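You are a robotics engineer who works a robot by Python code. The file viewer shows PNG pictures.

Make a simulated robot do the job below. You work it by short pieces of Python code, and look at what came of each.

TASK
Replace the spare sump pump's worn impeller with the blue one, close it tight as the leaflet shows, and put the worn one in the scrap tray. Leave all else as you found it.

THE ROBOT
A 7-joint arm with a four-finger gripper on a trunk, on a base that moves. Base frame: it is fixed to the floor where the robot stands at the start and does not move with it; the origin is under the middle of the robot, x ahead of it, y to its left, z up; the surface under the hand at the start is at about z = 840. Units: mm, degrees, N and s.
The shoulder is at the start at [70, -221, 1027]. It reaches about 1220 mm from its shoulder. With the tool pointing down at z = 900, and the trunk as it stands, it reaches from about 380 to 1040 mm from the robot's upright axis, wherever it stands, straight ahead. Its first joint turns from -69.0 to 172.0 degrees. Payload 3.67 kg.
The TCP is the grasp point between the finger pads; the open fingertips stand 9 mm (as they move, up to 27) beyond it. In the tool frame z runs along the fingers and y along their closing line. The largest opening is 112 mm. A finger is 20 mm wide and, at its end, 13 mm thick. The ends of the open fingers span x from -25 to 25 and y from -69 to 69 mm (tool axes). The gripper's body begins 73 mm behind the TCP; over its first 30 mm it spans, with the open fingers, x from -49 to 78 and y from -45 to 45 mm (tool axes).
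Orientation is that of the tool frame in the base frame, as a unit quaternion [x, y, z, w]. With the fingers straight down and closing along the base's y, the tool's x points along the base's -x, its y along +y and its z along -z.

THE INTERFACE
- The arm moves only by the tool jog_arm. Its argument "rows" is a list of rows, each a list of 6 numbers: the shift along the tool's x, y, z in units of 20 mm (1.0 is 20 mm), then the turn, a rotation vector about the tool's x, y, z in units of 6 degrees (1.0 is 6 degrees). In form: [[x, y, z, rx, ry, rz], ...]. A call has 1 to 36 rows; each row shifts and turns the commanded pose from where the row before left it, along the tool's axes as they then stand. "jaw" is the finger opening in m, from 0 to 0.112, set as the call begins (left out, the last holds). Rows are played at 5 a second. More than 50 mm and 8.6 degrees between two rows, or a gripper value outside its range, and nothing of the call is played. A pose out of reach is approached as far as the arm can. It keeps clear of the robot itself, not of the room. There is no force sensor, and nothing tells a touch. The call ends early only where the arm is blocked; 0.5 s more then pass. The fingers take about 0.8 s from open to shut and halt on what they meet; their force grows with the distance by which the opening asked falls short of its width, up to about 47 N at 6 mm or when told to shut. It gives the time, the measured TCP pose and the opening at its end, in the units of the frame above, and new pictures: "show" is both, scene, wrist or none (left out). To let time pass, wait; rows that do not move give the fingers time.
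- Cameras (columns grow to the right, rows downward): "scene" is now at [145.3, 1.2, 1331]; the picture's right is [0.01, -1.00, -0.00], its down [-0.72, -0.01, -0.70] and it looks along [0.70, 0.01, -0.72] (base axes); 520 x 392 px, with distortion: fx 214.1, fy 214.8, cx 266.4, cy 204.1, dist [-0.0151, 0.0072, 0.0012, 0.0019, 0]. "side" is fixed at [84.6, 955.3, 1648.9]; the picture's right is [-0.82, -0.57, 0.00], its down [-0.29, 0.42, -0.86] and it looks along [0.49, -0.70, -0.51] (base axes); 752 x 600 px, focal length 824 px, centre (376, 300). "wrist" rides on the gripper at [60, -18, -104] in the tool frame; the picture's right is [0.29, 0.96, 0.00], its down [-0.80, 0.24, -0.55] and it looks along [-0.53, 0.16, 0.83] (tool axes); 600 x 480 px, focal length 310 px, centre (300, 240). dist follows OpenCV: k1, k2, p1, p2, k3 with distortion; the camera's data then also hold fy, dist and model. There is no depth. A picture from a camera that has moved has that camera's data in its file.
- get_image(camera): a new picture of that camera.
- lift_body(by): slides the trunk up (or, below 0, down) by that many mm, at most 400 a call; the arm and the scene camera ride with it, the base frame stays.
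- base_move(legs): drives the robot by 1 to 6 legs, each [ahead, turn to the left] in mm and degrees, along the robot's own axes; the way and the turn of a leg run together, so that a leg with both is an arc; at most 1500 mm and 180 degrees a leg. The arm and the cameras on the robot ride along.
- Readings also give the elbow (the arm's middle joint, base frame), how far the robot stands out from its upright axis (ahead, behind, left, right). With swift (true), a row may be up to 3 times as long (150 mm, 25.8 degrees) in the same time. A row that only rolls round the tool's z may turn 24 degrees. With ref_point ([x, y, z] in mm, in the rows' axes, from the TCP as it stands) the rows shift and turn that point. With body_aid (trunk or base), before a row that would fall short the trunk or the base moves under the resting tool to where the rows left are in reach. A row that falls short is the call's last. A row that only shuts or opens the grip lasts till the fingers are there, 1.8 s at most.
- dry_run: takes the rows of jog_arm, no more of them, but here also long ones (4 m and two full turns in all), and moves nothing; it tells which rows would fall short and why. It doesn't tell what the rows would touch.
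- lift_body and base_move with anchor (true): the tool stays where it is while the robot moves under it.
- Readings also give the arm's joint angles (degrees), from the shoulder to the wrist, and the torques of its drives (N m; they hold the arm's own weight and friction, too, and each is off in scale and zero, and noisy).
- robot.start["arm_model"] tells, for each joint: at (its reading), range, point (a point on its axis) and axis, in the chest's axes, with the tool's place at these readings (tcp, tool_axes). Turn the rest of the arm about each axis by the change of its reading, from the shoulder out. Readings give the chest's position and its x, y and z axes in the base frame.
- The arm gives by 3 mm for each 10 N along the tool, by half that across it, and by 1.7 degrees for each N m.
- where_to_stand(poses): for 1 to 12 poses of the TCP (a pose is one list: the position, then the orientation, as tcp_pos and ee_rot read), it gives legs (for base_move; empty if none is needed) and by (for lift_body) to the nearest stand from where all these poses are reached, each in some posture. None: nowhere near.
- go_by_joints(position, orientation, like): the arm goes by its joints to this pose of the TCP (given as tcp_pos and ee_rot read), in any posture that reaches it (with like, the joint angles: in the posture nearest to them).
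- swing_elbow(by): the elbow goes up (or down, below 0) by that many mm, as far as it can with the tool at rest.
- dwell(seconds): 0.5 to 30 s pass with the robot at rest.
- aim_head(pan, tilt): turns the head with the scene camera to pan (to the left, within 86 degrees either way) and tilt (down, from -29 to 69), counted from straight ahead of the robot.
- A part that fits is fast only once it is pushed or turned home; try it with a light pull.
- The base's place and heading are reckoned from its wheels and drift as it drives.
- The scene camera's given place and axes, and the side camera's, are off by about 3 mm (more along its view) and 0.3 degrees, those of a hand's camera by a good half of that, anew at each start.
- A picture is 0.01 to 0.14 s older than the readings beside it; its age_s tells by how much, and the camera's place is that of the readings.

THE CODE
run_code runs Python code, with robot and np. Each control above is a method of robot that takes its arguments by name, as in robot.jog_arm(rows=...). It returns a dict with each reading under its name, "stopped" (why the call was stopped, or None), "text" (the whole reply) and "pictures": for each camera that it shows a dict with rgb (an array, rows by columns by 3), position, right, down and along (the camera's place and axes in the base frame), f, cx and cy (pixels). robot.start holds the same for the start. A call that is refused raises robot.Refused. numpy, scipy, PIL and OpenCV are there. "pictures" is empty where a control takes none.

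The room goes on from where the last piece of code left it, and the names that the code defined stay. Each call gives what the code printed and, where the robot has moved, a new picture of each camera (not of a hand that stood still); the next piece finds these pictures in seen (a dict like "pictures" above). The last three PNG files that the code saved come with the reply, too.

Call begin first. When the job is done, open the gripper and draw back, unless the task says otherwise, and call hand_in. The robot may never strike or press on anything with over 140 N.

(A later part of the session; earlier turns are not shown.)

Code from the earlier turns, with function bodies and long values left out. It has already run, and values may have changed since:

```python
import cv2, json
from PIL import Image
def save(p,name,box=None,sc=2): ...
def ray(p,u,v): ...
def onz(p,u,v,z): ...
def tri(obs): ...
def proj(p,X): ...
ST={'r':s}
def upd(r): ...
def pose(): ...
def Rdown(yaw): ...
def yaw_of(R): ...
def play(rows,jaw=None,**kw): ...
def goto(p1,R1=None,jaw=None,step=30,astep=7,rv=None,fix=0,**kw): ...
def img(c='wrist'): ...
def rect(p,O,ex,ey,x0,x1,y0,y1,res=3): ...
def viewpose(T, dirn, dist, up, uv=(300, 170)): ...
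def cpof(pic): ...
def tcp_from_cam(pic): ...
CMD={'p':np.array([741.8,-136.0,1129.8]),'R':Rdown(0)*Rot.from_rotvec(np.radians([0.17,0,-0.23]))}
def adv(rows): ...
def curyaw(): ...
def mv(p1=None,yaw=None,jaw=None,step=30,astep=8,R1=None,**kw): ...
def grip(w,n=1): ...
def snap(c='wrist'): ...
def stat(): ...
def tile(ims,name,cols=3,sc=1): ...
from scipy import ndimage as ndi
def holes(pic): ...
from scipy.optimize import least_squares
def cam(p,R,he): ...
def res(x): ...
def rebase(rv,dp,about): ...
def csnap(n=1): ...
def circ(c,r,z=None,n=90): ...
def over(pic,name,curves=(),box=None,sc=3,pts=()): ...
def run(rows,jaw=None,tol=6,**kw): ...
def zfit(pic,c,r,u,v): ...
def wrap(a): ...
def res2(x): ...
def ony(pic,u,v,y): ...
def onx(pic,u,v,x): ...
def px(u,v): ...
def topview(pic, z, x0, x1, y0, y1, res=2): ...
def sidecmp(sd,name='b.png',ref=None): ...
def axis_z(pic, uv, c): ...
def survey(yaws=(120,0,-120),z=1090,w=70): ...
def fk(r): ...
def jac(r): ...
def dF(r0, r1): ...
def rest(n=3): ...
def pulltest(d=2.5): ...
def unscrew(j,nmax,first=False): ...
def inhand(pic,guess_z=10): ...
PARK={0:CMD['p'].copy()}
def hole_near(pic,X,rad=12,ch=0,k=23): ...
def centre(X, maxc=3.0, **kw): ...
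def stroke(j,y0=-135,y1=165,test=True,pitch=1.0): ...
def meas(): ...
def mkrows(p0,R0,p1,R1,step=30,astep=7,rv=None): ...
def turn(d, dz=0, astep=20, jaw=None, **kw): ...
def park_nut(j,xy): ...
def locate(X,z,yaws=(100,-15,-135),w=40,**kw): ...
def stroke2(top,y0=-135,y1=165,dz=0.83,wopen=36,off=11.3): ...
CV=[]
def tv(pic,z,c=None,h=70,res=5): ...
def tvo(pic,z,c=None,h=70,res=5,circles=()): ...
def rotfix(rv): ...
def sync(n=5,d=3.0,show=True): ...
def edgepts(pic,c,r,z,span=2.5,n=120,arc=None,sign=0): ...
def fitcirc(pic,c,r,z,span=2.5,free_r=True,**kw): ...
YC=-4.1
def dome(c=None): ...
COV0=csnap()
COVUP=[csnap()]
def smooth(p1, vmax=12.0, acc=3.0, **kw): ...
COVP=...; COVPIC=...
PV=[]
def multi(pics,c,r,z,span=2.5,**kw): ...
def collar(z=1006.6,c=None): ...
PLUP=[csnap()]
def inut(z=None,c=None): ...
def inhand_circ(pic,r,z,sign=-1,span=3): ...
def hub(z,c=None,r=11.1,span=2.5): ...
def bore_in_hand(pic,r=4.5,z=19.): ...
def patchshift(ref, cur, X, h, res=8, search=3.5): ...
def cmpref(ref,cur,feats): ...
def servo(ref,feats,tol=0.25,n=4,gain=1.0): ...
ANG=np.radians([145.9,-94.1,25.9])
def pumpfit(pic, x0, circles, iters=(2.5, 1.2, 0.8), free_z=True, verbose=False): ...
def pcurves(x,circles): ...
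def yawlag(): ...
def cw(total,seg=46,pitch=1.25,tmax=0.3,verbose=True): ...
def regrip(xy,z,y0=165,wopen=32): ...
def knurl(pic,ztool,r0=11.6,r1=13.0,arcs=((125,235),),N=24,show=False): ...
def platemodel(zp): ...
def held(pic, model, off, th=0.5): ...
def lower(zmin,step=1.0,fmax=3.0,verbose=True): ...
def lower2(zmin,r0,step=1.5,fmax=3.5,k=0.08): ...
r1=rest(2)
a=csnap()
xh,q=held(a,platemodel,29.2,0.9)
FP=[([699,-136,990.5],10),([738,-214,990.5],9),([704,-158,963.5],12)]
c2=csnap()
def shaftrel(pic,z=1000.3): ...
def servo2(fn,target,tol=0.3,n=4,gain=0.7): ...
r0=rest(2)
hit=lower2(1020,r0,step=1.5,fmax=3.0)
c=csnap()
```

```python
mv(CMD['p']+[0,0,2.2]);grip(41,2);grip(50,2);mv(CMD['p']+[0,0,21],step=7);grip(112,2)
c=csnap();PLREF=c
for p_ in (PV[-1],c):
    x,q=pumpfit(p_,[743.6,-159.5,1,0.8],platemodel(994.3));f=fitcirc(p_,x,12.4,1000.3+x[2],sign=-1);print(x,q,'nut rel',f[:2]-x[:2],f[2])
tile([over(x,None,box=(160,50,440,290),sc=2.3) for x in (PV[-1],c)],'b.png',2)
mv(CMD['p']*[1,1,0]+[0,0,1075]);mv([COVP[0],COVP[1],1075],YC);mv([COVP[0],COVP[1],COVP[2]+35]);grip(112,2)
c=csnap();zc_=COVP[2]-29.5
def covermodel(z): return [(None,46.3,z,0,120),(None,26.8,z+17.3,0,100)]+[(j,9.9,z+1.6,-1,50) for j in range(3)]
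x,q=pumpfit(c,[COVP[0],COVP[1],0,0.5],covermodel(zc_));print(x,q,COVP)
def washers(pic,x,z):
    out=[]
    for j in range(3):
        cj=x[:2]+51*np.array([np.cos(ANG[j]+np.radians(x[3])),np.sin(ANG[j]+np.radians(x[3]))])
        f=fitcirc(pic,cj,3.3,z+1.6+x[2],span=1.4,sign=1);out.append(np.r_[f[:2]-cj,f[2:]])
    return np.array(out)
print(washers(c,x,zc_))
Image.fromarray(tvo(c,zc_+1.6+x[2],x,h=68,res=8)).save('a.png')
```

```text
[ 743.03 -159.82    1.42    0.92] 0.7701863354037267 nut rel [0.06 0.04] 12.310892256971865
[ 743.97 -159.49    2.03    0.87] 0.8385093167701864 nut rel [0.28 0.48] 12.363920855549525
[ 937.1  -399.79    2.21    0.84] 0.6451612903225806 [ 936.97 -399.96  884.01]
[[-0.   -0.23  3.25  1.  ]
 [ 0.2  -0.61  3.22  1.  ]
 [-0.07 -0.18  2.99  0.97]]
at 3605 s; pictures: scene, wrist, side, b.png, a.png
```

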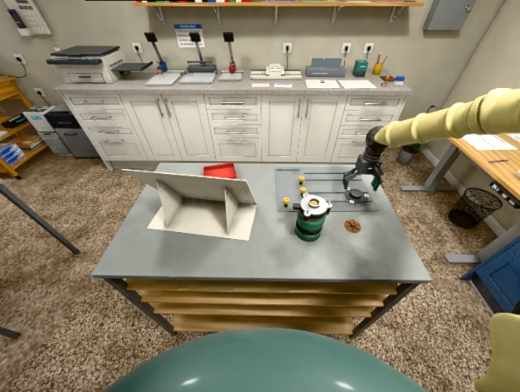

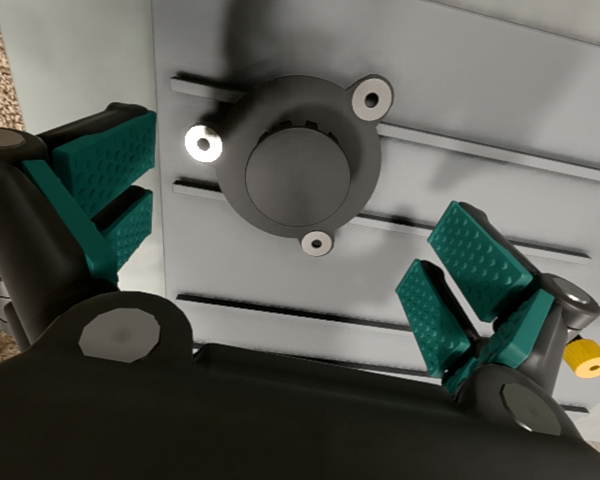

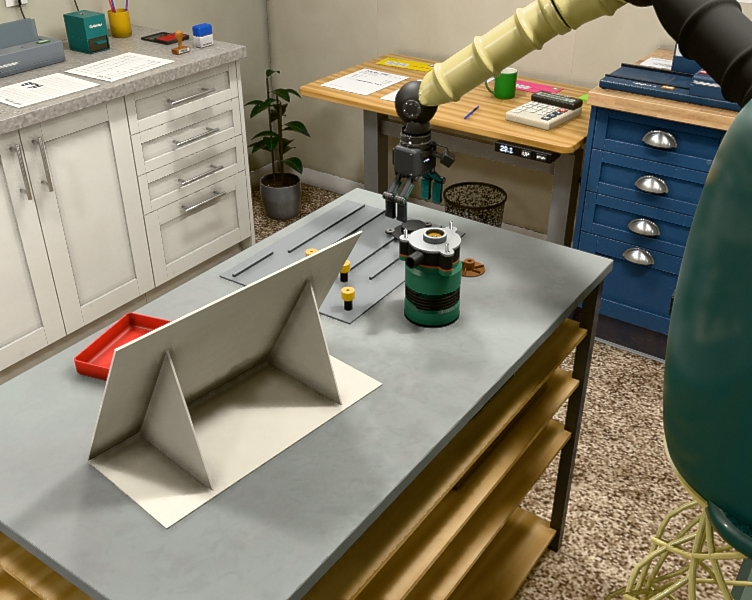

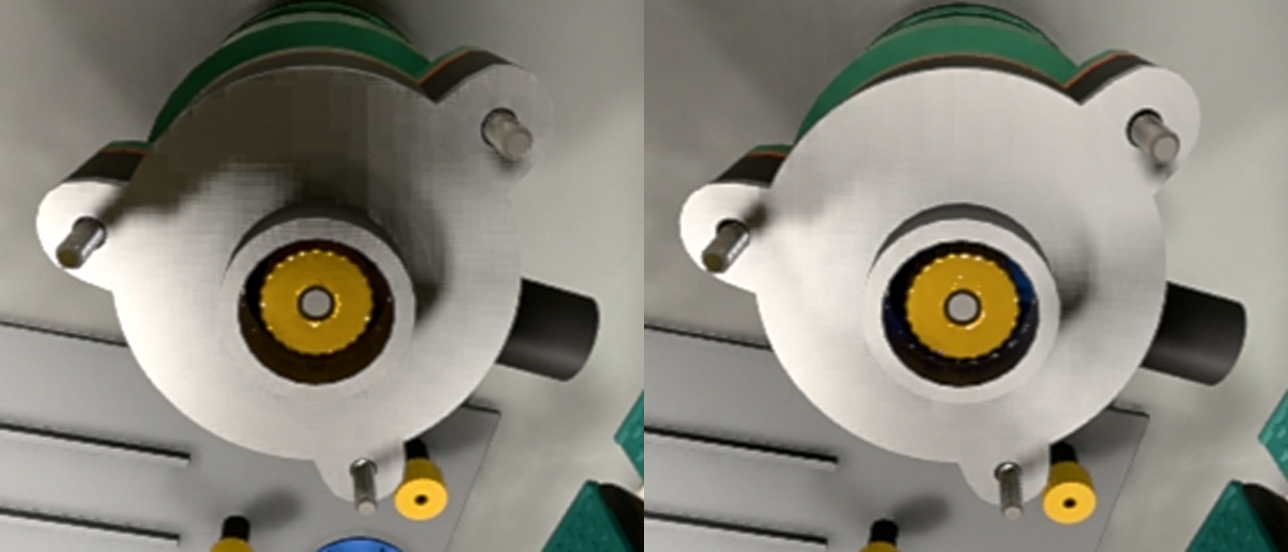

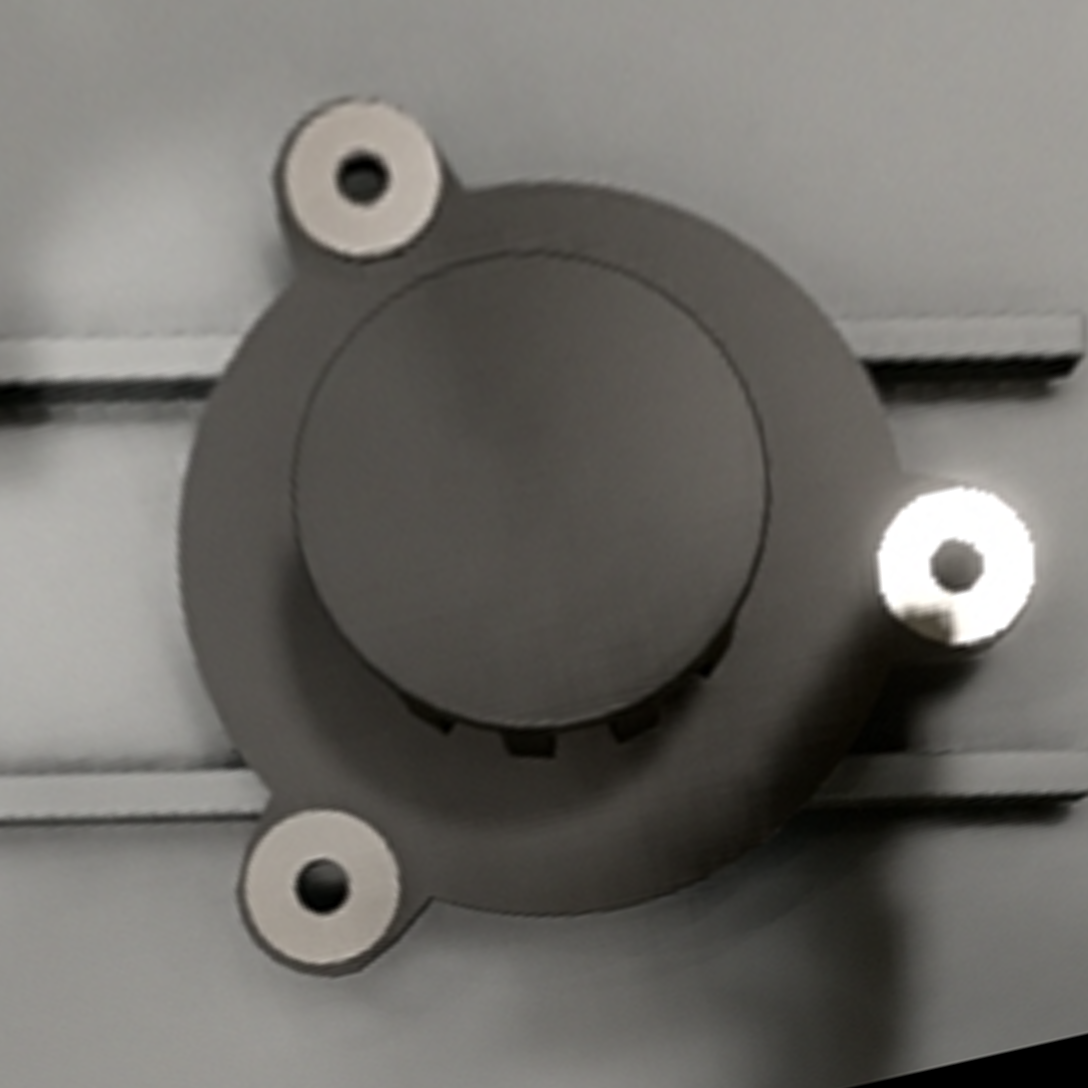

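```python
def covermodel2(z): return [(None,46.3,z,0,120),(None,26.8,z+17.3,0,100)]+[(j,9.9,z+1.6,-1,50) for j in (0,2)]+[(j,3.25,z+1.6,1,30) for j in (0,2)]
for nm,p_ in (('before',COV0),('up5',COVUP[5]),('up8',COVUP[8]),('up10',COVUP[10]),('up11',COVUP[11]),('park',COVPIC)): print(nm,held(p_,covermodel2,29.5,0.8))
grip(63,2);mv([x[0],x[1],896],YC,step=8);grip(63,1);c=csnap();x,q=pumpfit(c,x,covermodel2(zc_));print(x,q,CMD['p'])
mv([x[0],x[1],890]);hit=lower(885.6,step=1.5,fmax=2.5);print(hit)
c=csnap();print('now',held(c,covermodel2,29.5,0.8));stat()
```

```text
before (array([ 0.66,  0.3 , -0.07,  0.74]), np.float64(0.6832460732984293))
up5 (array([ 0.55,  0.11, -0.38,  0.89]), np.float64(0.7356020942408377))
up8 (array([ 0.35,  0.14, -0.33,  0.89]), np.float64(0.675392670157068))
up10 (array([ 0.34,  0.12, -0.32,  0.95]), np.float64(0.6910994764397905))
up11 (array([ 0.38,  0.16, -0.31,  0.83]), np.float64(0.725130890052356))
park (array([ 0.27,  0.08, -0.27,  0.86]), np.float64(0.6989528795811518))
[ 937.45 -399.8     2.68    0.75] 0.6518324607329843 [ 937.09 -399.78  895.99]
  z 888.5 meas 887.9 F [-1.01 -0.35  0.95]
  z 887.0 meas 886.7 F [-0.57  0.41  0.26]
  z 885.6 meas 884.5 F [-0.41 -0.68  0.19]
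False
now (array([-0.25,  0.06,  0.4 ,  0.69]), np.float64(0.662303664921466))
t 3610.5 cmd [ 937.49 -399.78  885.59] yaw -4.1 dp [-0.69 -0.92 -1.09] drot [ 0.11 -0.   -0.03] w 63.0 q7 23.8 tau [38.54, -9.1, 12.04, -7.46, 0.17, -0.15, -0.12]
at 3611 s; pictures: scene, wrist, side
```

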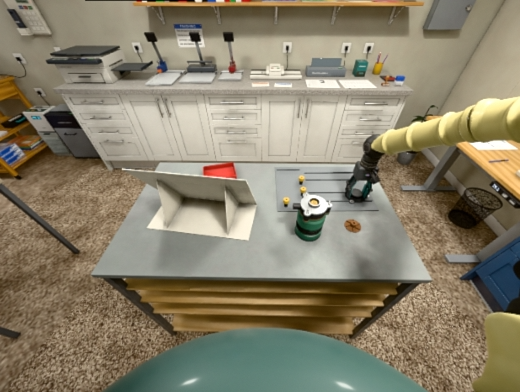

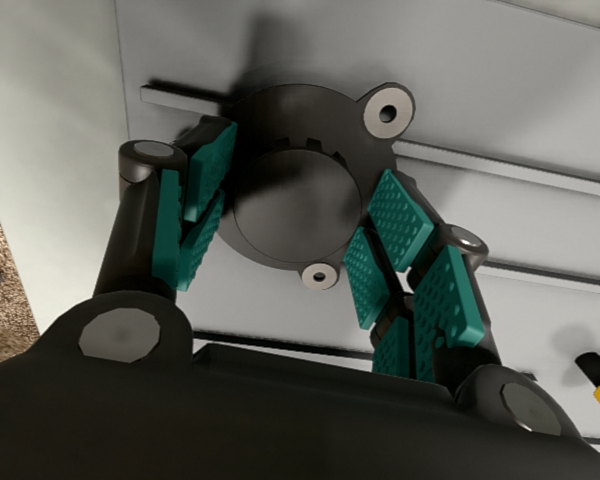

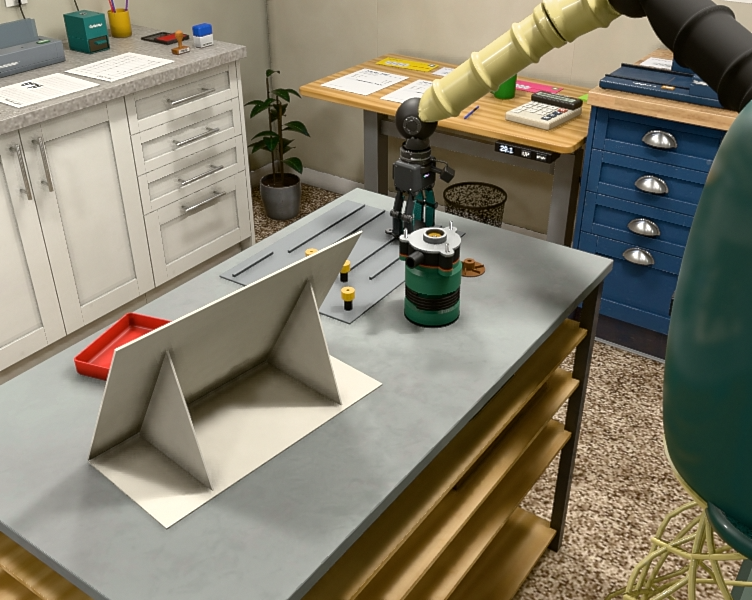

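```python
mv(CMD['p']+[-0.3,0,0.5]);run([[0]*6]);grip(54,2);grip(0,2);stat()
smooth(CMD['p']+[0,0,10],vmax=4,acc=1.5);c=csnap();print('held',held(c,covermodel2,29.5,0.8))
smooth(CMD['p']*[1,1,0]+[0,0,1072],vmax=16);smooth([743.6,-159.8,1072],vmax=16);grip(0,1)
c=csnap();print('held',held(c,covermodel2,29.5,0.8))
smooth([743.6,-159.8,1047],vmax=8,acc=2);grip(0,1);c2=csnap();print('held',held(c2,covermodel2,29.5,0.8))
tile([over(x,None,box=(150,40,440,300),sc=2.2) for x in (COVUP[11],c,COVUP[10],c2)],'a.png',2)
S0=np.array([-42.7,28.6,0]);S2=np.array([45.8,23.0,0])
tile([tvo(x,1009.8,x['cp']+S0,h=8,res=20,circles=[(x['cp']+S0,2.45)]) for x in (COVUP[5],COVUP[7],COVUP[10],c2)]+[tvo(x,1009.8,x['cp']+S2,h=8,res=20,circles=[(x['cp']+S2,2.45)]) for x in (COVUP[5],COVUP[7],COVUP[10],c2)],'b.png',4)
```

```text
t 3612.9 cmd [ 937.19 -399.78  886.09] yaw -4.1 dp [-0.39 -1.72 -0.79] drot [ 0.    0.   -0.03] w 52.3 q7 24.0 tau [38.11, -8.47, 11.74, -7.35, 0.29, -0.28, 0.04]
held (array([ 1.16, -0.32, -0.31,  0.83]), np.float64(0.6518324607329843))
held (array([ 1.24, -0.25, -0.51,  0.74]), np.float64(0.6910994764397905))
held (array([ 1.2 , -0.3 , -0.4 ,  0.74]), np.float64(0.7015706806282722))
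at 3625 s; pictures: scene, wrist, side, a.png, b.png
```

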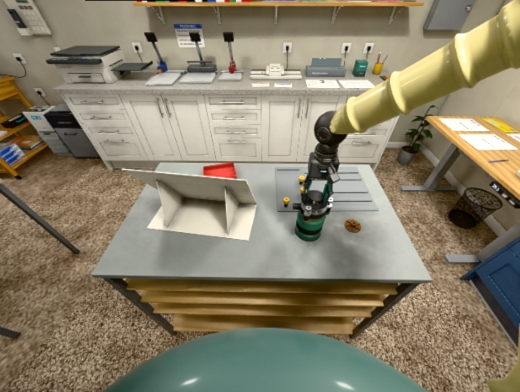

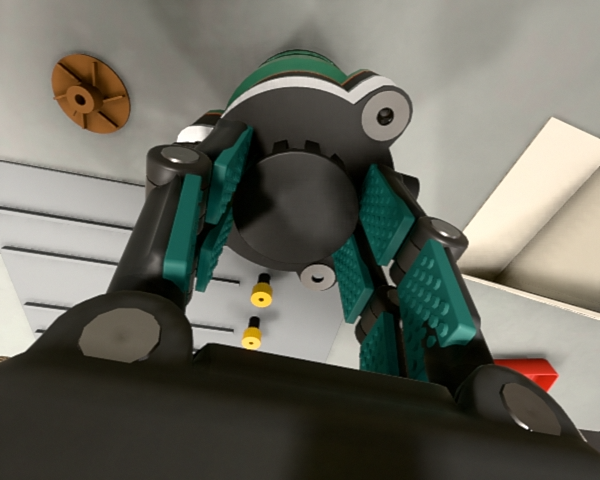

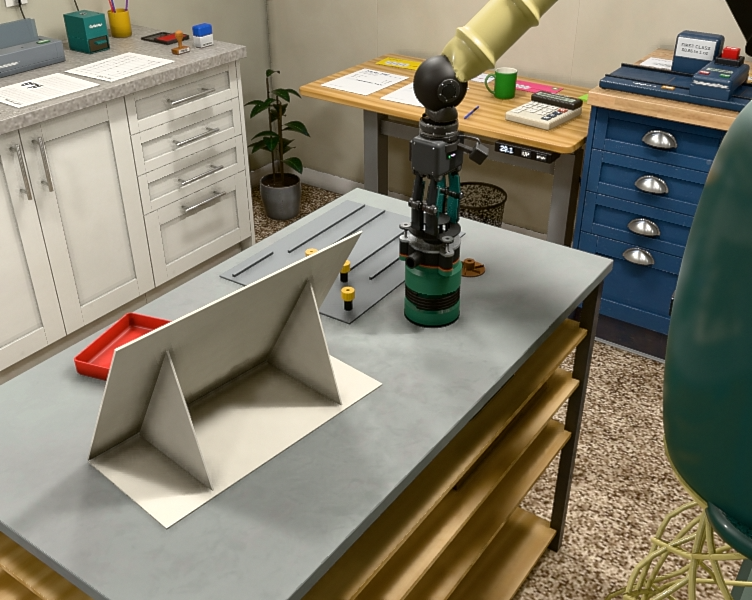

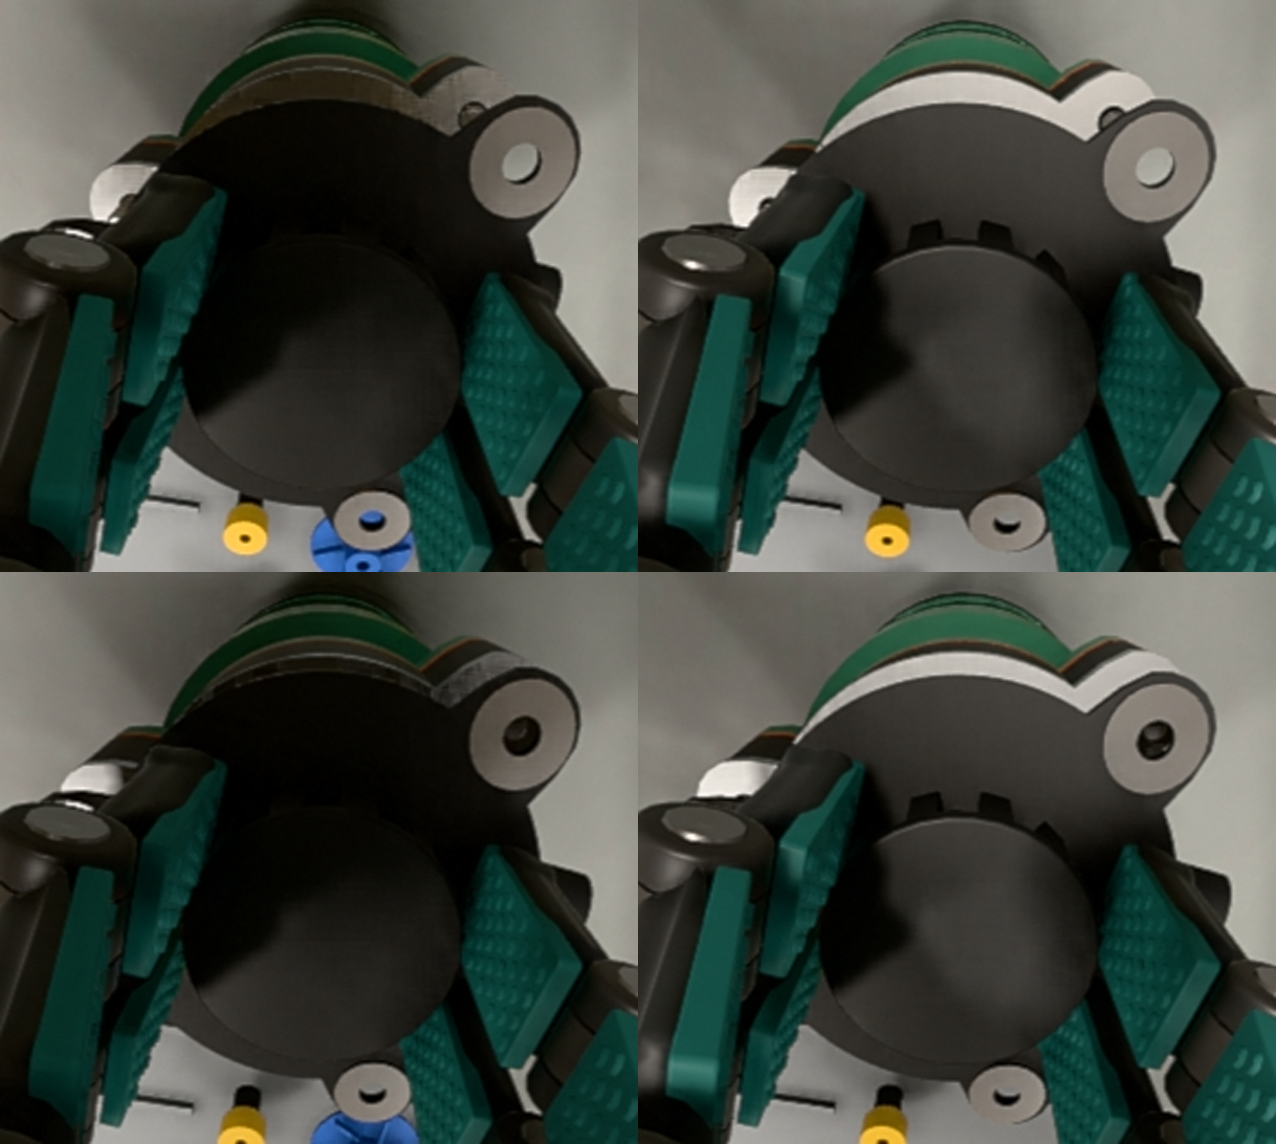

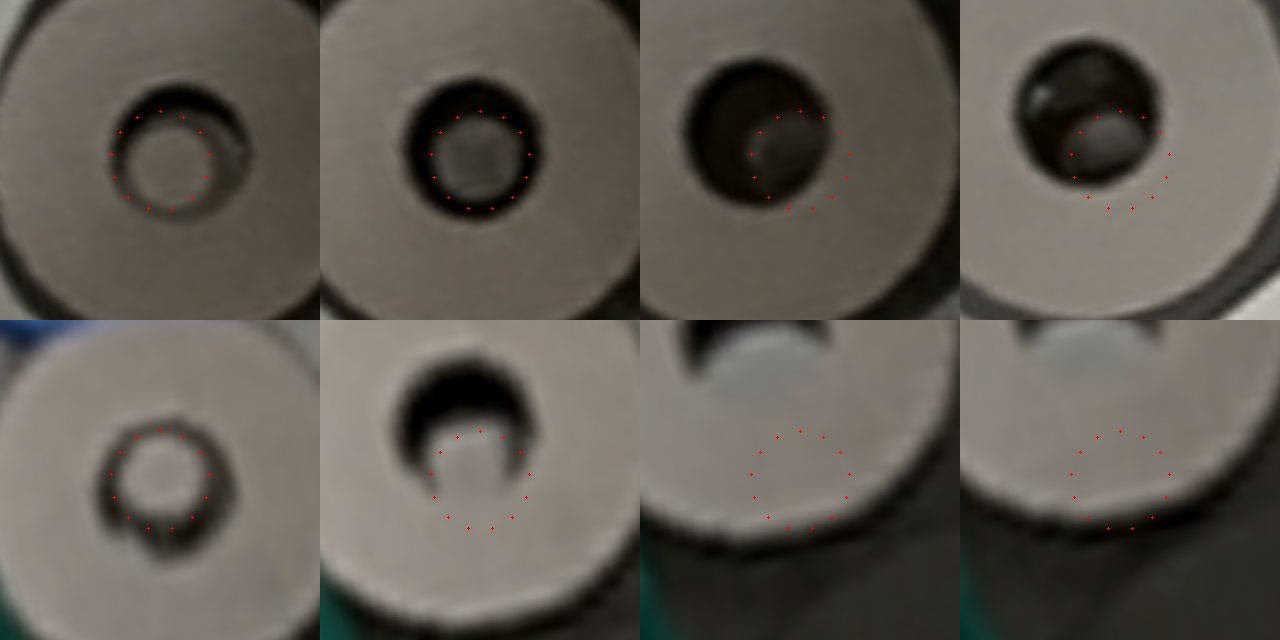

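```python
def gasketfit(pic,x0=None,z=963.5):
    # orange ridge points, fitted to the main circle and the lugs 0 and 1
    im=pic['rgb'].astype(np.float32);o=(im[...,0]-im[...,1])/(im.sum(2)/3+25)
    x=np.array([pic['cp'][0],pic['cp'][1],0.8]) if x0 is None else np.array(x0,float)
    def cen(x,j): return x[:2] if j is None else x[:2]+51.0*np.array([np.cos(ANG[j]+np.radians(x[2])),np.sin(ANG[j]+np.radians(x[2]))])
    data=[]
    for j,r,arc,n in [(None,46.2,(165,235),40),(0,11.5,(185,235),20),(1,11.5,(180,215),14)]:
        a=np.radians(np.linspace(*arc,n));rr=np.arange(r-3.5,r+3.5,.1);c=cen(x,j)
        X=np.stack([c[0]+np.outer(np.cos(a),rr),c[1]+np.outer(np.sin(a),rr),np.full((n,len(rr)),z)],-1)
        uv=proj(pic,X.reshape(-1,3)).astype(np.float32).reshape(n,len(rr),2)
        pr=ndi.gaussian_filter1d(cv2.remap(o,uv[...,0]-.5,uv[...,1]-.5,cv2.INTER_CUBIC),3,axis=1);k=pr.argmax(1)
        data.append((j,r,X[np.arange(n),k,:2],np.clip(pr.max(1)/0.25,0,1)))
    so=least_squares(lambda y:np.r_[np.concatenate([(np.hypot(*(P-cen(y,j)).T)-r)*w for j,r,P,w in data]),(y[2]-0.8)*3],x,loss='cauchy',f_scale=.2)
    return np.r_[so.x[:2]-pic['cp'][:2],so.x[2]],np.mean(np.abs(so.fun)<.3)
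for k in range(0,12): print(k,gasketfit(COVUP[k]))
print('now',gasketfit(c),gasketfit(c2))
def platefit(pic):
    out=[]
    f=fitcirc(pic,pic['cp'],46.3,994.3,span=2,free_r=False,arc=(165,235));return f
print([gasketfit(p_)[0] for p_ in (PLUP[6],PLUP[8],PLUP[10])],[shaftrel(p_)[0] for p_ in (PLUP[6],PLUP[8],PLUP[10])])
```

```text
0 (array([1.33, 1.  , 0.96]), np.float64(0.6933333333333334))
1 (array([1.17, 1.14, 0.97]), np.float64(0.8133333333333334))
2 (array([0.93, 0.54, 1.07]), np.float64(0.72))
3 (array([1.16, 0.5 , 0.88]), np.float64(0.8266666666666667))
4 (array([0.68, 0.16, 0.87]), np.float64(0.88))
5 (array([0.36, 0.45, 0.92]), np.float64(0.7866666666666666))
6 (array([0.08, 0.92, 1.04]), np.float64(0.7466666666666667))
7 (array([0.72, 1.21, 0.98]), np.float64(0.8133333333333334))
8 (array([0.68, 1.28, 0.84]), np.float64(0.7066666666666667))
9 (array([1.37, 0.75, 1.08]), np.float64(0.6666666666666666))
10 (array([0.81, 1.08, 1.  ]), np.float64(0.8))
11 (array([3.43, 0.17, 3.57]), np.float64(0.6133333333333333))
now (array([1.71, 1.33, 0.8 ]), np.float64(0.9866666666666667)) (array([0.75, 1.36, 0.78]), np.float64(0.8666666666666667))
[array([0.47, 1.07, 0.8 ]), array([1.19, 1.88, 0.8 ]), array([0.68, 1.26, 0.8 ])] [array([-0.05,  0.12]), array([0.82, 0.79]), array([0.18, 0.26])]
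at 3625 s; pictures: none, as the robot has not moved
```

```python
smooth(CMD['p']+[-0.6,0.7,-2],vmax=2,acc=1);run([[0]*6])
servo2(lambda p:gasketfit(p)[0][:2],(1.55,0.3),tol=0.3,n=5,gain=0.6)
r0=rest(2);DN=[csnap()]
def wpos(pic):
    z=pic['cp'][2]-28.3
    return np.array([fitcirc(pic,pic['cp']+S+[1.2,-0.3,0],9.9,z,span=2,sign=-1,free_r=False)[:2]-pic['cp'][:2] for S in (S0,S2)]).ravel()
w0=wpos(DN[0])
for i in range(9):
    mv(CMD['p']-[0,0,1]);r=rest(1);F=dF(r0,r);DN.append(csnap());dw=wpos(DN[-1])-w0
    print('z %.1f meas %.1f'%(CMD['p'][2],r['tcp_pos'][2]),F[:3],'washers',dw,'gasket',gasketfit(DN[-1])[0][:2])
    if F[2]<-3 or np.abs(dw).max()>0.9: break
tile([tvo(x,x['cp'][2]-28.3,x['cp']+S,h=13,res=11) for S in (S0,S2) for x in DN[-4:]],'a.png',4);sidecmp(snap('side'))
```

```text
off [0.26 0.07]
z 1044.0 meas 1043.5 [0.81 0.64 0.25] washers [ 0.06 -0.01 -0.   -0.01] gasket [1.48 0.88]
z 1043.0 meas 1042.1 [ 1.63  0.89 -1.12] washers [ 0.03 -0.01  0.   -0.01] gasket [1.36 0.07]
z 1042.0 meas 1041.0 [ 0.08  1.23 -0.96] washers [-0.08  0.01  0.   -0.01] gasket [1.65 0.58]
z 1041.0 meas 1040.8 [ 1.94  0.98 -0.3 ] washers [ 0.01 -0.   -0.   -0.01] gasket [1.54 0.41]
z 1040.0 meas 1039.4 [ 0.56  0.55 -0.2 ] washers [ 0.03 -0.01 -0.02 -0.02] gasket [2.03 0.82]
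z 1039.0 meas 1039.7 [-0.52 -0.09 -0.41] washers [-0.01 -0.   -0.02 -0.02] gasket [1.54 0.38]
z 1038.0 meas 1038.5 [ 0.06 -0.19 -0.31] washers [-0.01  0.   -0.01 -0.01] gasket [1.39 0.3 ]
z 1037.0 meas 1036.9 [ 0.49 -0.89 -0.01] washers [-0.05  0.   -0.01 -0.02] gasket [1.74 0.3 ]
z 1036.0 meas 1036.5 [ 0.08 -0.08  0.41] washers [-0.07  0.01 -0.01 -0.01] gasket [1.39 0.47]
at 3635 s; pictures: scene, wrist, side, a.png, b.png
```

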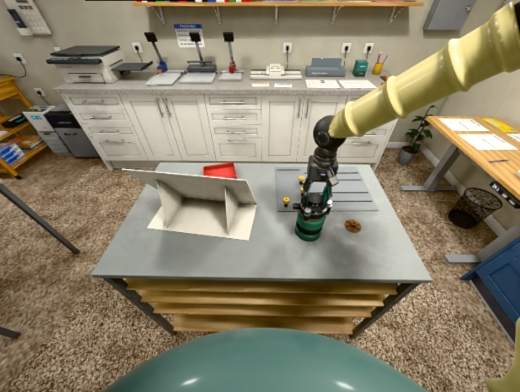

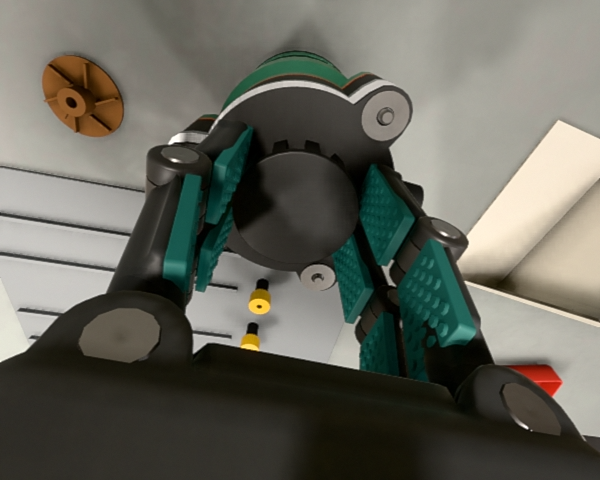

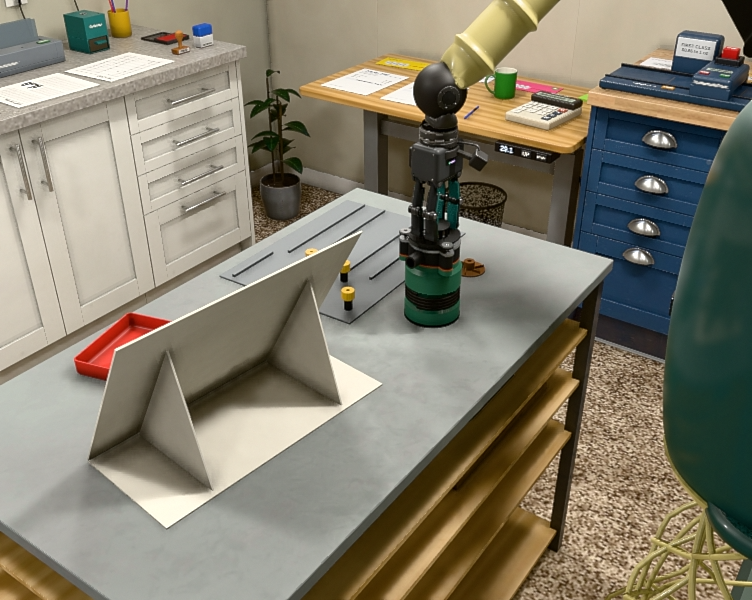

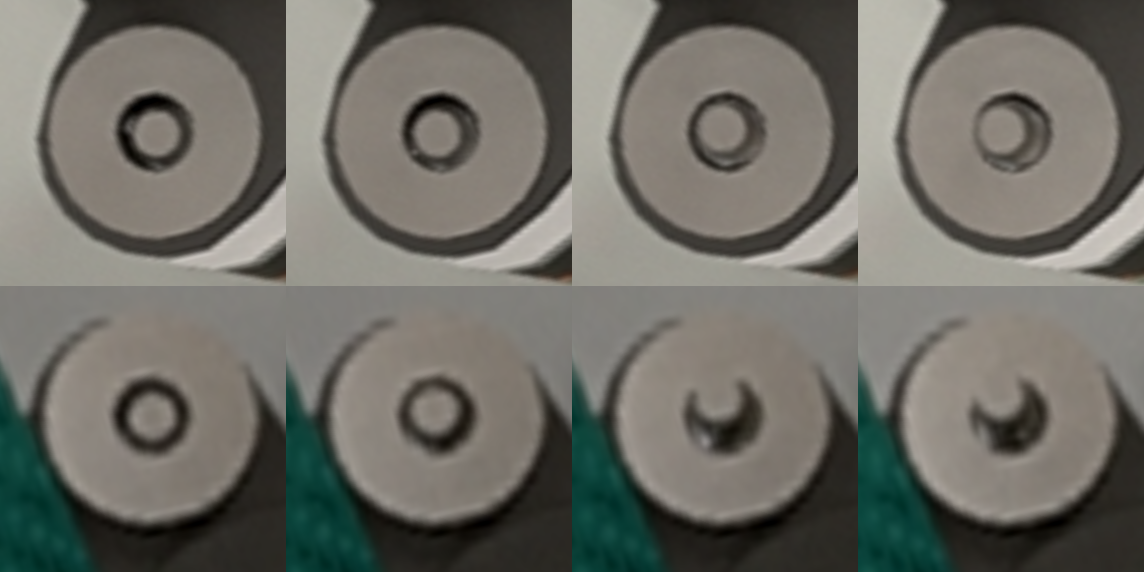

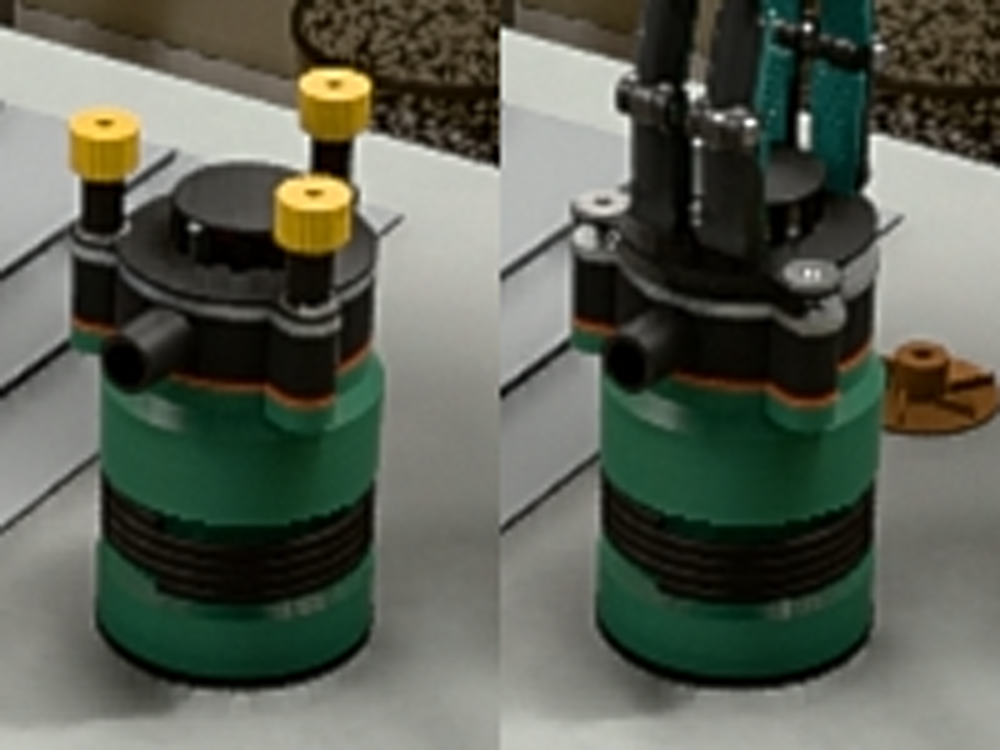

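```python
hit=lower2(1022,r0,step=1.2,fmax=3.5);print(hit)
c=csnap();print(wpos(c)-w0)
if hit and ST['r']['tcp_pos'][2]<1028.6:
    mv(CMD['p']*[1,1,0]+[0,0,1026.8]);grip(55,2);grip(62,2);mv(CMD['p']+[0,0,18.2],step=6);grip(112,2)
    CV2=[]
    for yw in [-124.1,115.9,-4.1]:
        turn(yw-curyaw());grip(112,2);CV2.append(csnap())
    tile([over(x,None,box=(160,60,440,290),sc=2.2) for x in (CV[0],CV2[0],CV[2],CV2[1],CV[3],CV2[2])],'a.png',2)
sidecmp(snap('side'))
```

```text
z 1034.8 meas [742.4, -161.2, 1035.2] F [-0.29 -0.16 -0.48]
  z 1033.6 meas [741.9, -159.3, 1033.5] F [ 0.67  0.39 -0.28]
  z 1032.4 meas [742.2, -159.0, 1032.0] F [ 0.57 -0.06 -0.27]
  z 1031.2 meas [743.0, -158.9, 1030.9] F [-0.98 -1.61  1.27]
  z 1030.0 meas [741.0, -158.7, 1029.5] F [-0.1  -0.76  1.26]
  z 1028.8 meas [742.5, -160.0, 1028.4] F [-0.03  0.11 -0.27]
  z 1027.6 meas [742.5, -158.9, 1027.4] F [-0.08 -0.24 -1.39]
  z 1026.4 meas [742.5, -159.0, 1027.3] F [ 0.28 -1.77 -3.18]
  z 1025.2 meas [742.5, -159.0, 1027.3] F [-0.5   0.04 -5.95]
True
[-0.02  0.02  0.01  0.  ]
at 3654 s; pictures: scene, wrist, side, a.png, b.png
```

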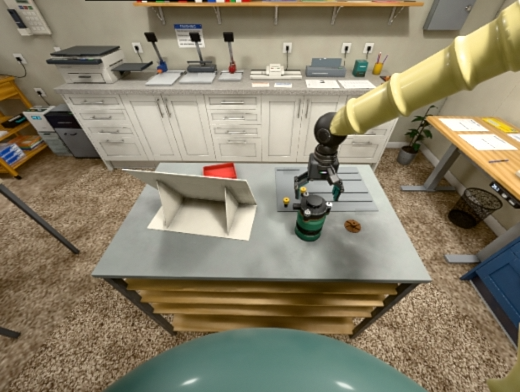

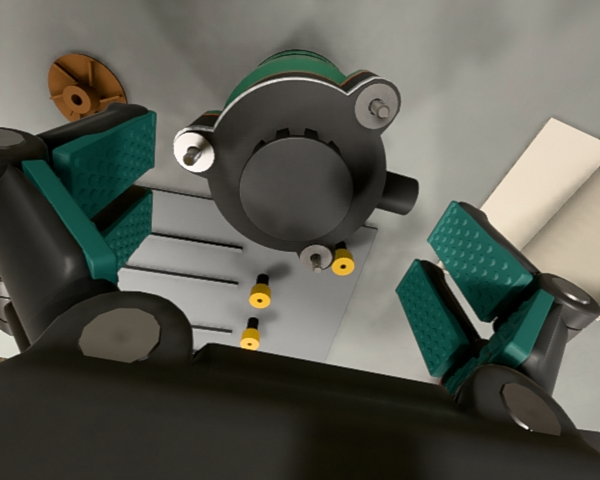

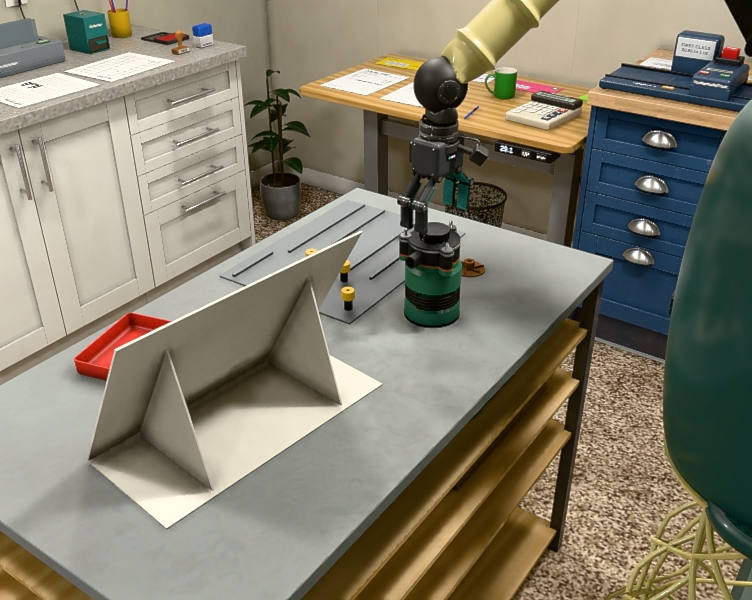

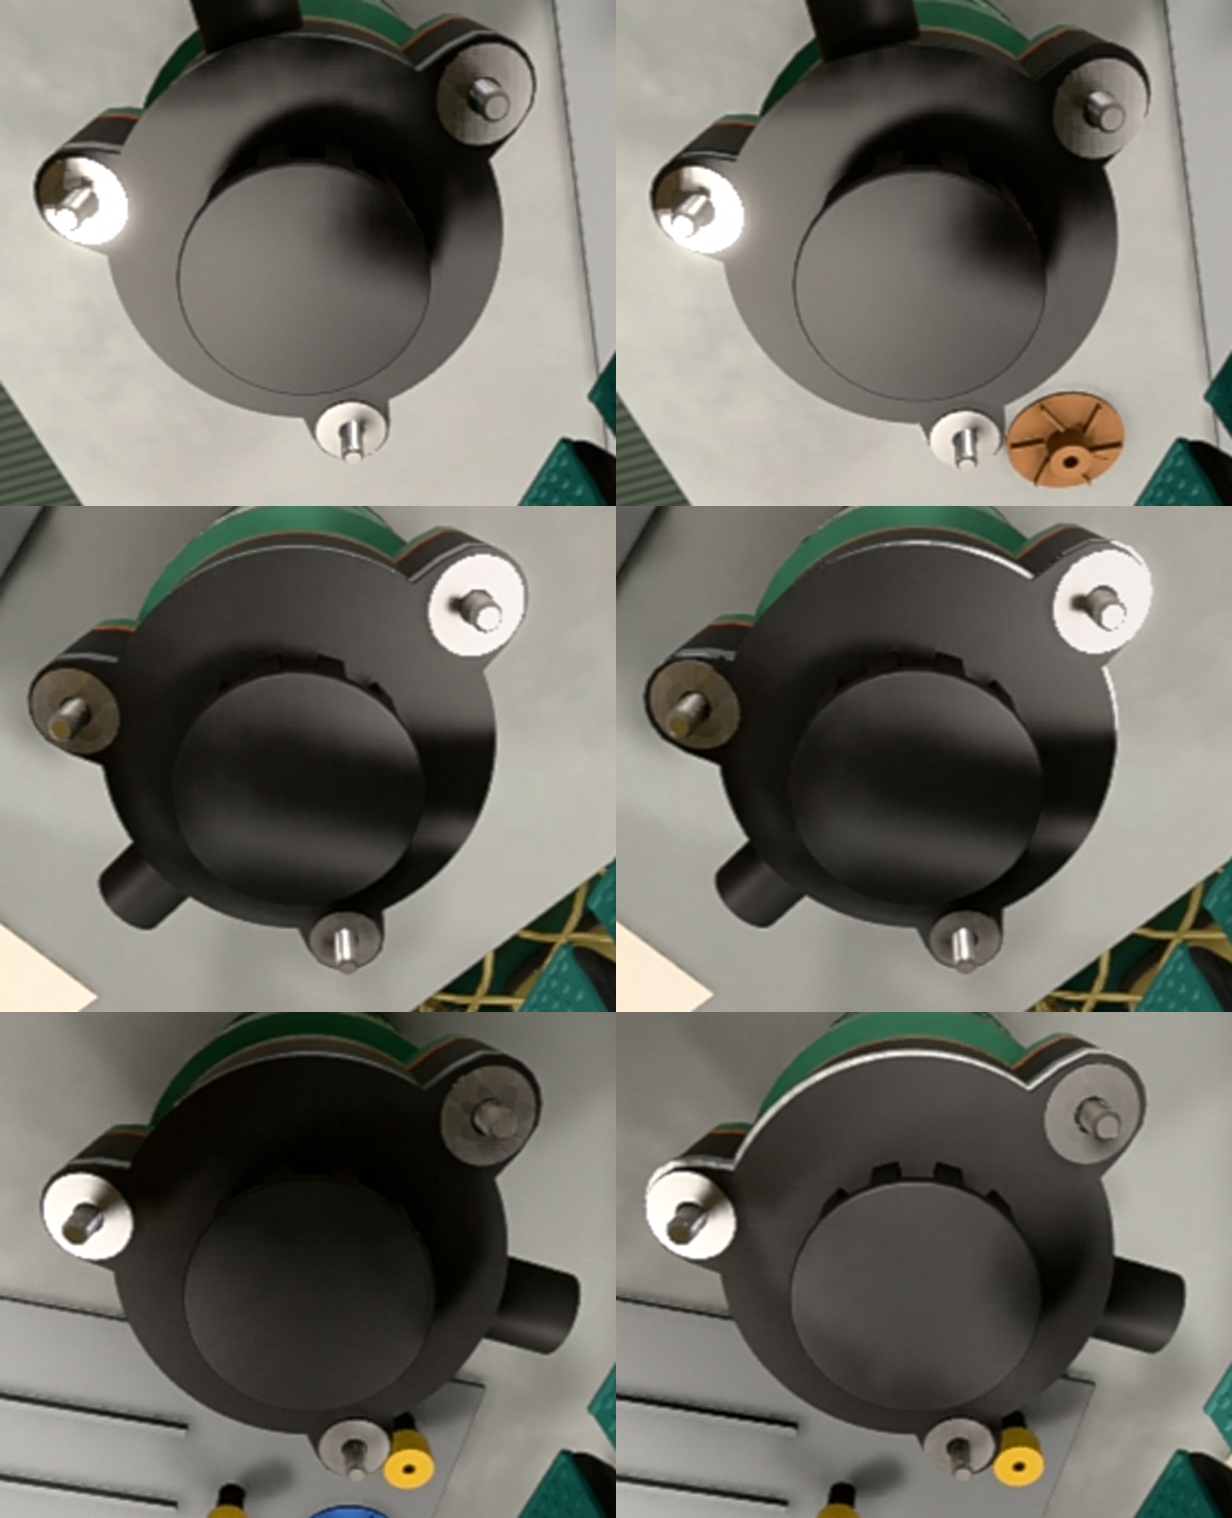

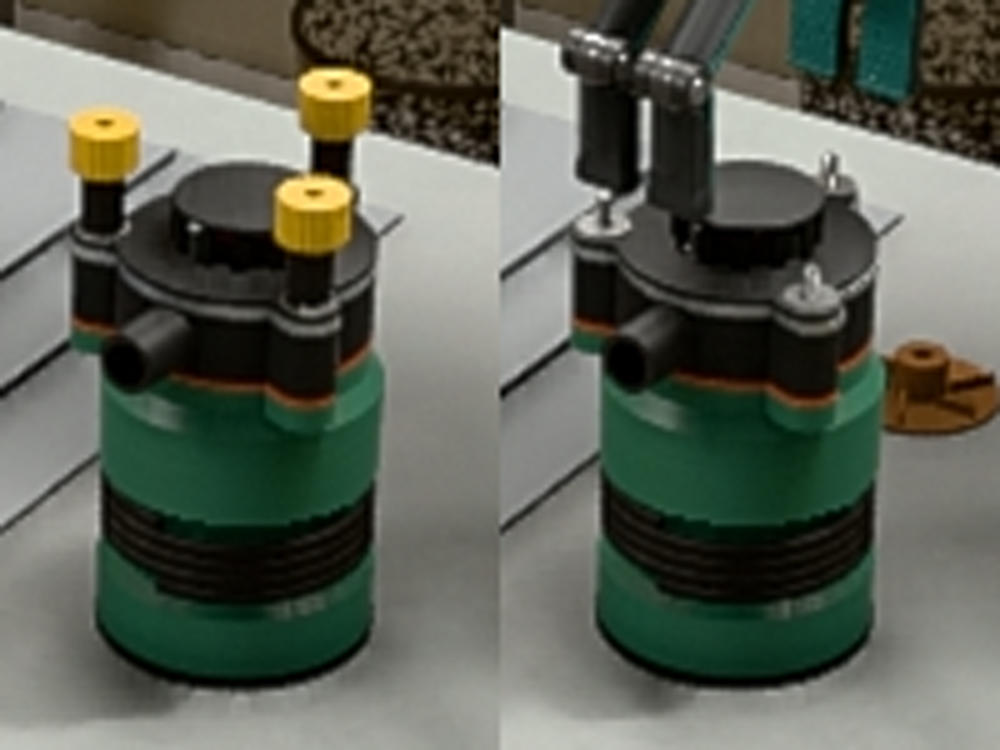

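```python
COVM=[(None,46.3,997.0,0,120),(None,26.8,1014.3,0,100)]+[(j,9.9,998.6,-1,50) for j in range(3)]
def studc(x,j): return x[:2]+51*np.array([np.cos(ANG[j]+np.radians(x[3])),np.sin(ANG[j]+np.radians(x[3]))])
ims=[]
for c in CV2:
    x,q=pumpfit(c,[743.6,-159.5,0.5,0.8],COVM);print(x,q)
    for j in range(3):
        w=fitcirc(c,studc(x,j),9.9,998.6+x[2],span=1.5,sign=-1,free_r=False)
        t=fitcirc(c,studc(x,j),2.3,1009.5+x[2],span=1.0,free_r=False)
        print('   ',j,'washer',w[:2]-studc(x,j),round(w[3],2),'tip',t[:2]-studc(x,j),round(t[3],2))
        ims.append(tvo(c,1009.5+x[2],np.r_[studc(x,j),0],h=7,res=20,circles=[(np.r_[studc(x,j),0],2.3)]))
tile(ims,'a.png',3)
```

```text
[ 743.19 -160.49   -0.01    0.92] 0.6478494623655914
    0 washer [-0.35 -0.25] 0.94 tip [-0.88  0.28] 0.89
    1 washer [-0.65 -1.22] 0.94 tip [ 0.18 -0.51] 0.7
    2 washer [ 0.47 -0.71] 0.98 tip [ 0.92 -0.12] 0.89
[ 743.44 -160.04    2.06    0.4 ] 0.6075268817204301
    0 washer [-0.34 -0.61] 0.73 tip [0.15 0.23] 0.55
    1 washer [-0.03 -0.5 ] 0.86 tip [-0.25  0.11] 0.88
    2 washer [ 0.02 -0.03] 0.72 tip [0.11 0.16] 0.47
[ 743.9  -159.24   -0.04    0.08] 0.7365591397849462
    0 washer [-0.55 -0.72] 0.58 tip [-0.81  0.19] 0.62
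    1 washer [ 0.29 -1.24] 0.98 tip [ 0.36 -0.66] 0.69
    2 washer [ 0.02 -0.12] 0.95 tip [0.79 0.65] 0.99
at 3654 s; pictures: a.png
```

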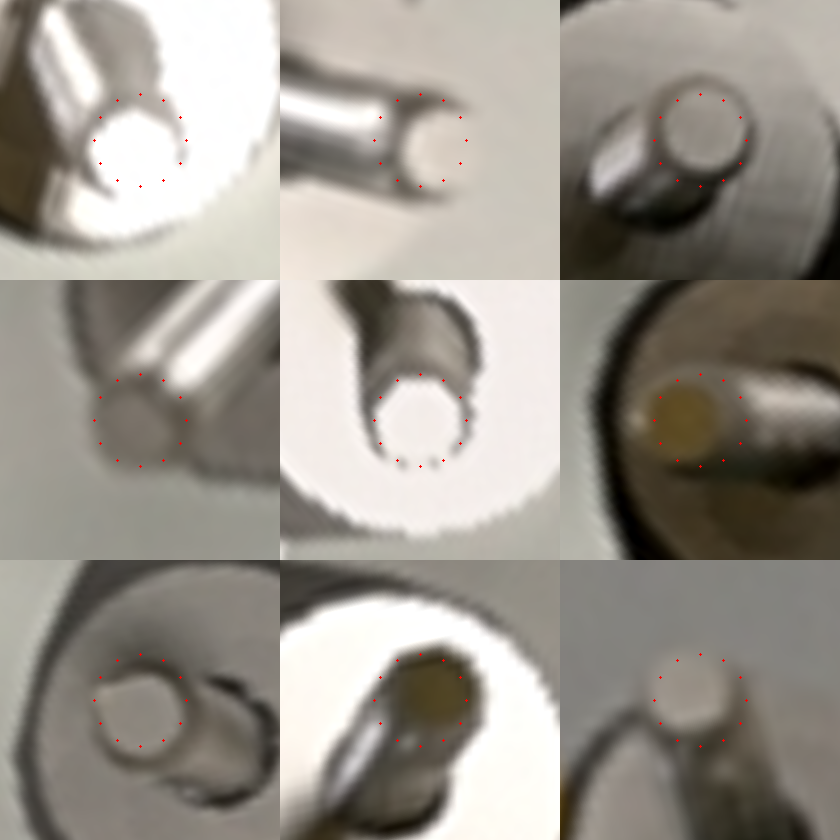

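```python
def pick_nut(j):
    X=PARK[j].copy()
    mv(CMD['p']*[1,1,0]+[0,0,1090]);turn(-curyaw(),astep=23);mv([X[0],X[1],1090],0,jaw=38);mv([X[0],X[1],925]);grip(38,1)
    for z in (910,X[2]+11.3):
        c=csnap();uv=hole_near(c,X);Y=onz(c,*uv,X[2]);print('  nut at',Y)
        assert np.linalg.norm(Y-X)<5
        mv([Y[0],Y[1],z],step=7);grip(38,1)
    c=csnap();uv=hole_near(c,X);Y=onz(c,*uv,X[2]);print('  off',Y-CMD['p'])
    grip(26,1);grip(0,2);stat()
    mv(CMD['p']+[0,0,25],step=8);grip(0,1);a=csnap();ih=inhand(a);print('  in hand',ih)
    mv(CMD['p']*[1,1,0]+[0,0,1110]);return ih[0],a
TIPW={0:(-0.2,0.75),1:(0.2,0.6),2:(0.45,0.5)}
SP=np.array([np.r_[studc(np.array([743.5,-159.8,0,0.5]),j),1009.8] for j in range(3)])
def studrel(pic,j):
    ya=np.degrees(np.arctan2(*(pic['position']-pic['cp'])[1::-1]))
    f=fitcirc(pic,pic['cp'],9.9,998.9,span=2.2,sign=-1,free_r=False,arc=(ya-100,ya+100),n=70)
    return f[:2]+TIPW[j]-pic['cp'][:2],f
zt,a=pick_nut(2)
mv([SP[2,0],SP[2,1],1110]);turn(150-curyaw());mv([SP[2,0],SP[2,1],1085],150,step=10);grip(0,1);c1=csnap();e1,f1=studrel(c1,2);print(e1,f1)
mv([SP[2,0],SP[2,1],1067],step=8);grip(0,1);c2=csnap();e2,f2=studrel(c2,2);print(e2,f2)
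tile([over(c,None,[circ(f,9.9,998.9),circ(c['cp'],2.3,1009.8),circ(c['cp'],7.5,c['cp'][2]-zt-41)],box=(250,120,350,250),sc=6) for c,f in((c1,f1),(c2,f2))],'a.png',2)
```

```text
nut at [1027.73 -160.59  886.3 ]
  nut at [1026.71 -160.72  886.3 ]
  off [ -0.88  -0.63 -11.29]
t 3663.7 cmd [1026.69 -160.68  897.59] yaw -0.0 dp [-0.79  0.08  0.61] drot [-0.11  0.11  0.23] w 21.9 q7 28.6 tau [44.61, 1.08, 11.22, -8.36, 0.29, -0.37, -0.02]
  in hand (np.float64(12.183023368114803), array([0.05, 0.19]), (np.float64(296.93460254715103), np.float64(211.12784628824284)))
[ 1.14 -0.34] [ 789.87 -137.92    9.9     0.97]
[ 0.92 -0.56] [ 789.66 -138.14    9.9     0.99]
at 3675 s; pictures: scene, wrist, side, a.png
```

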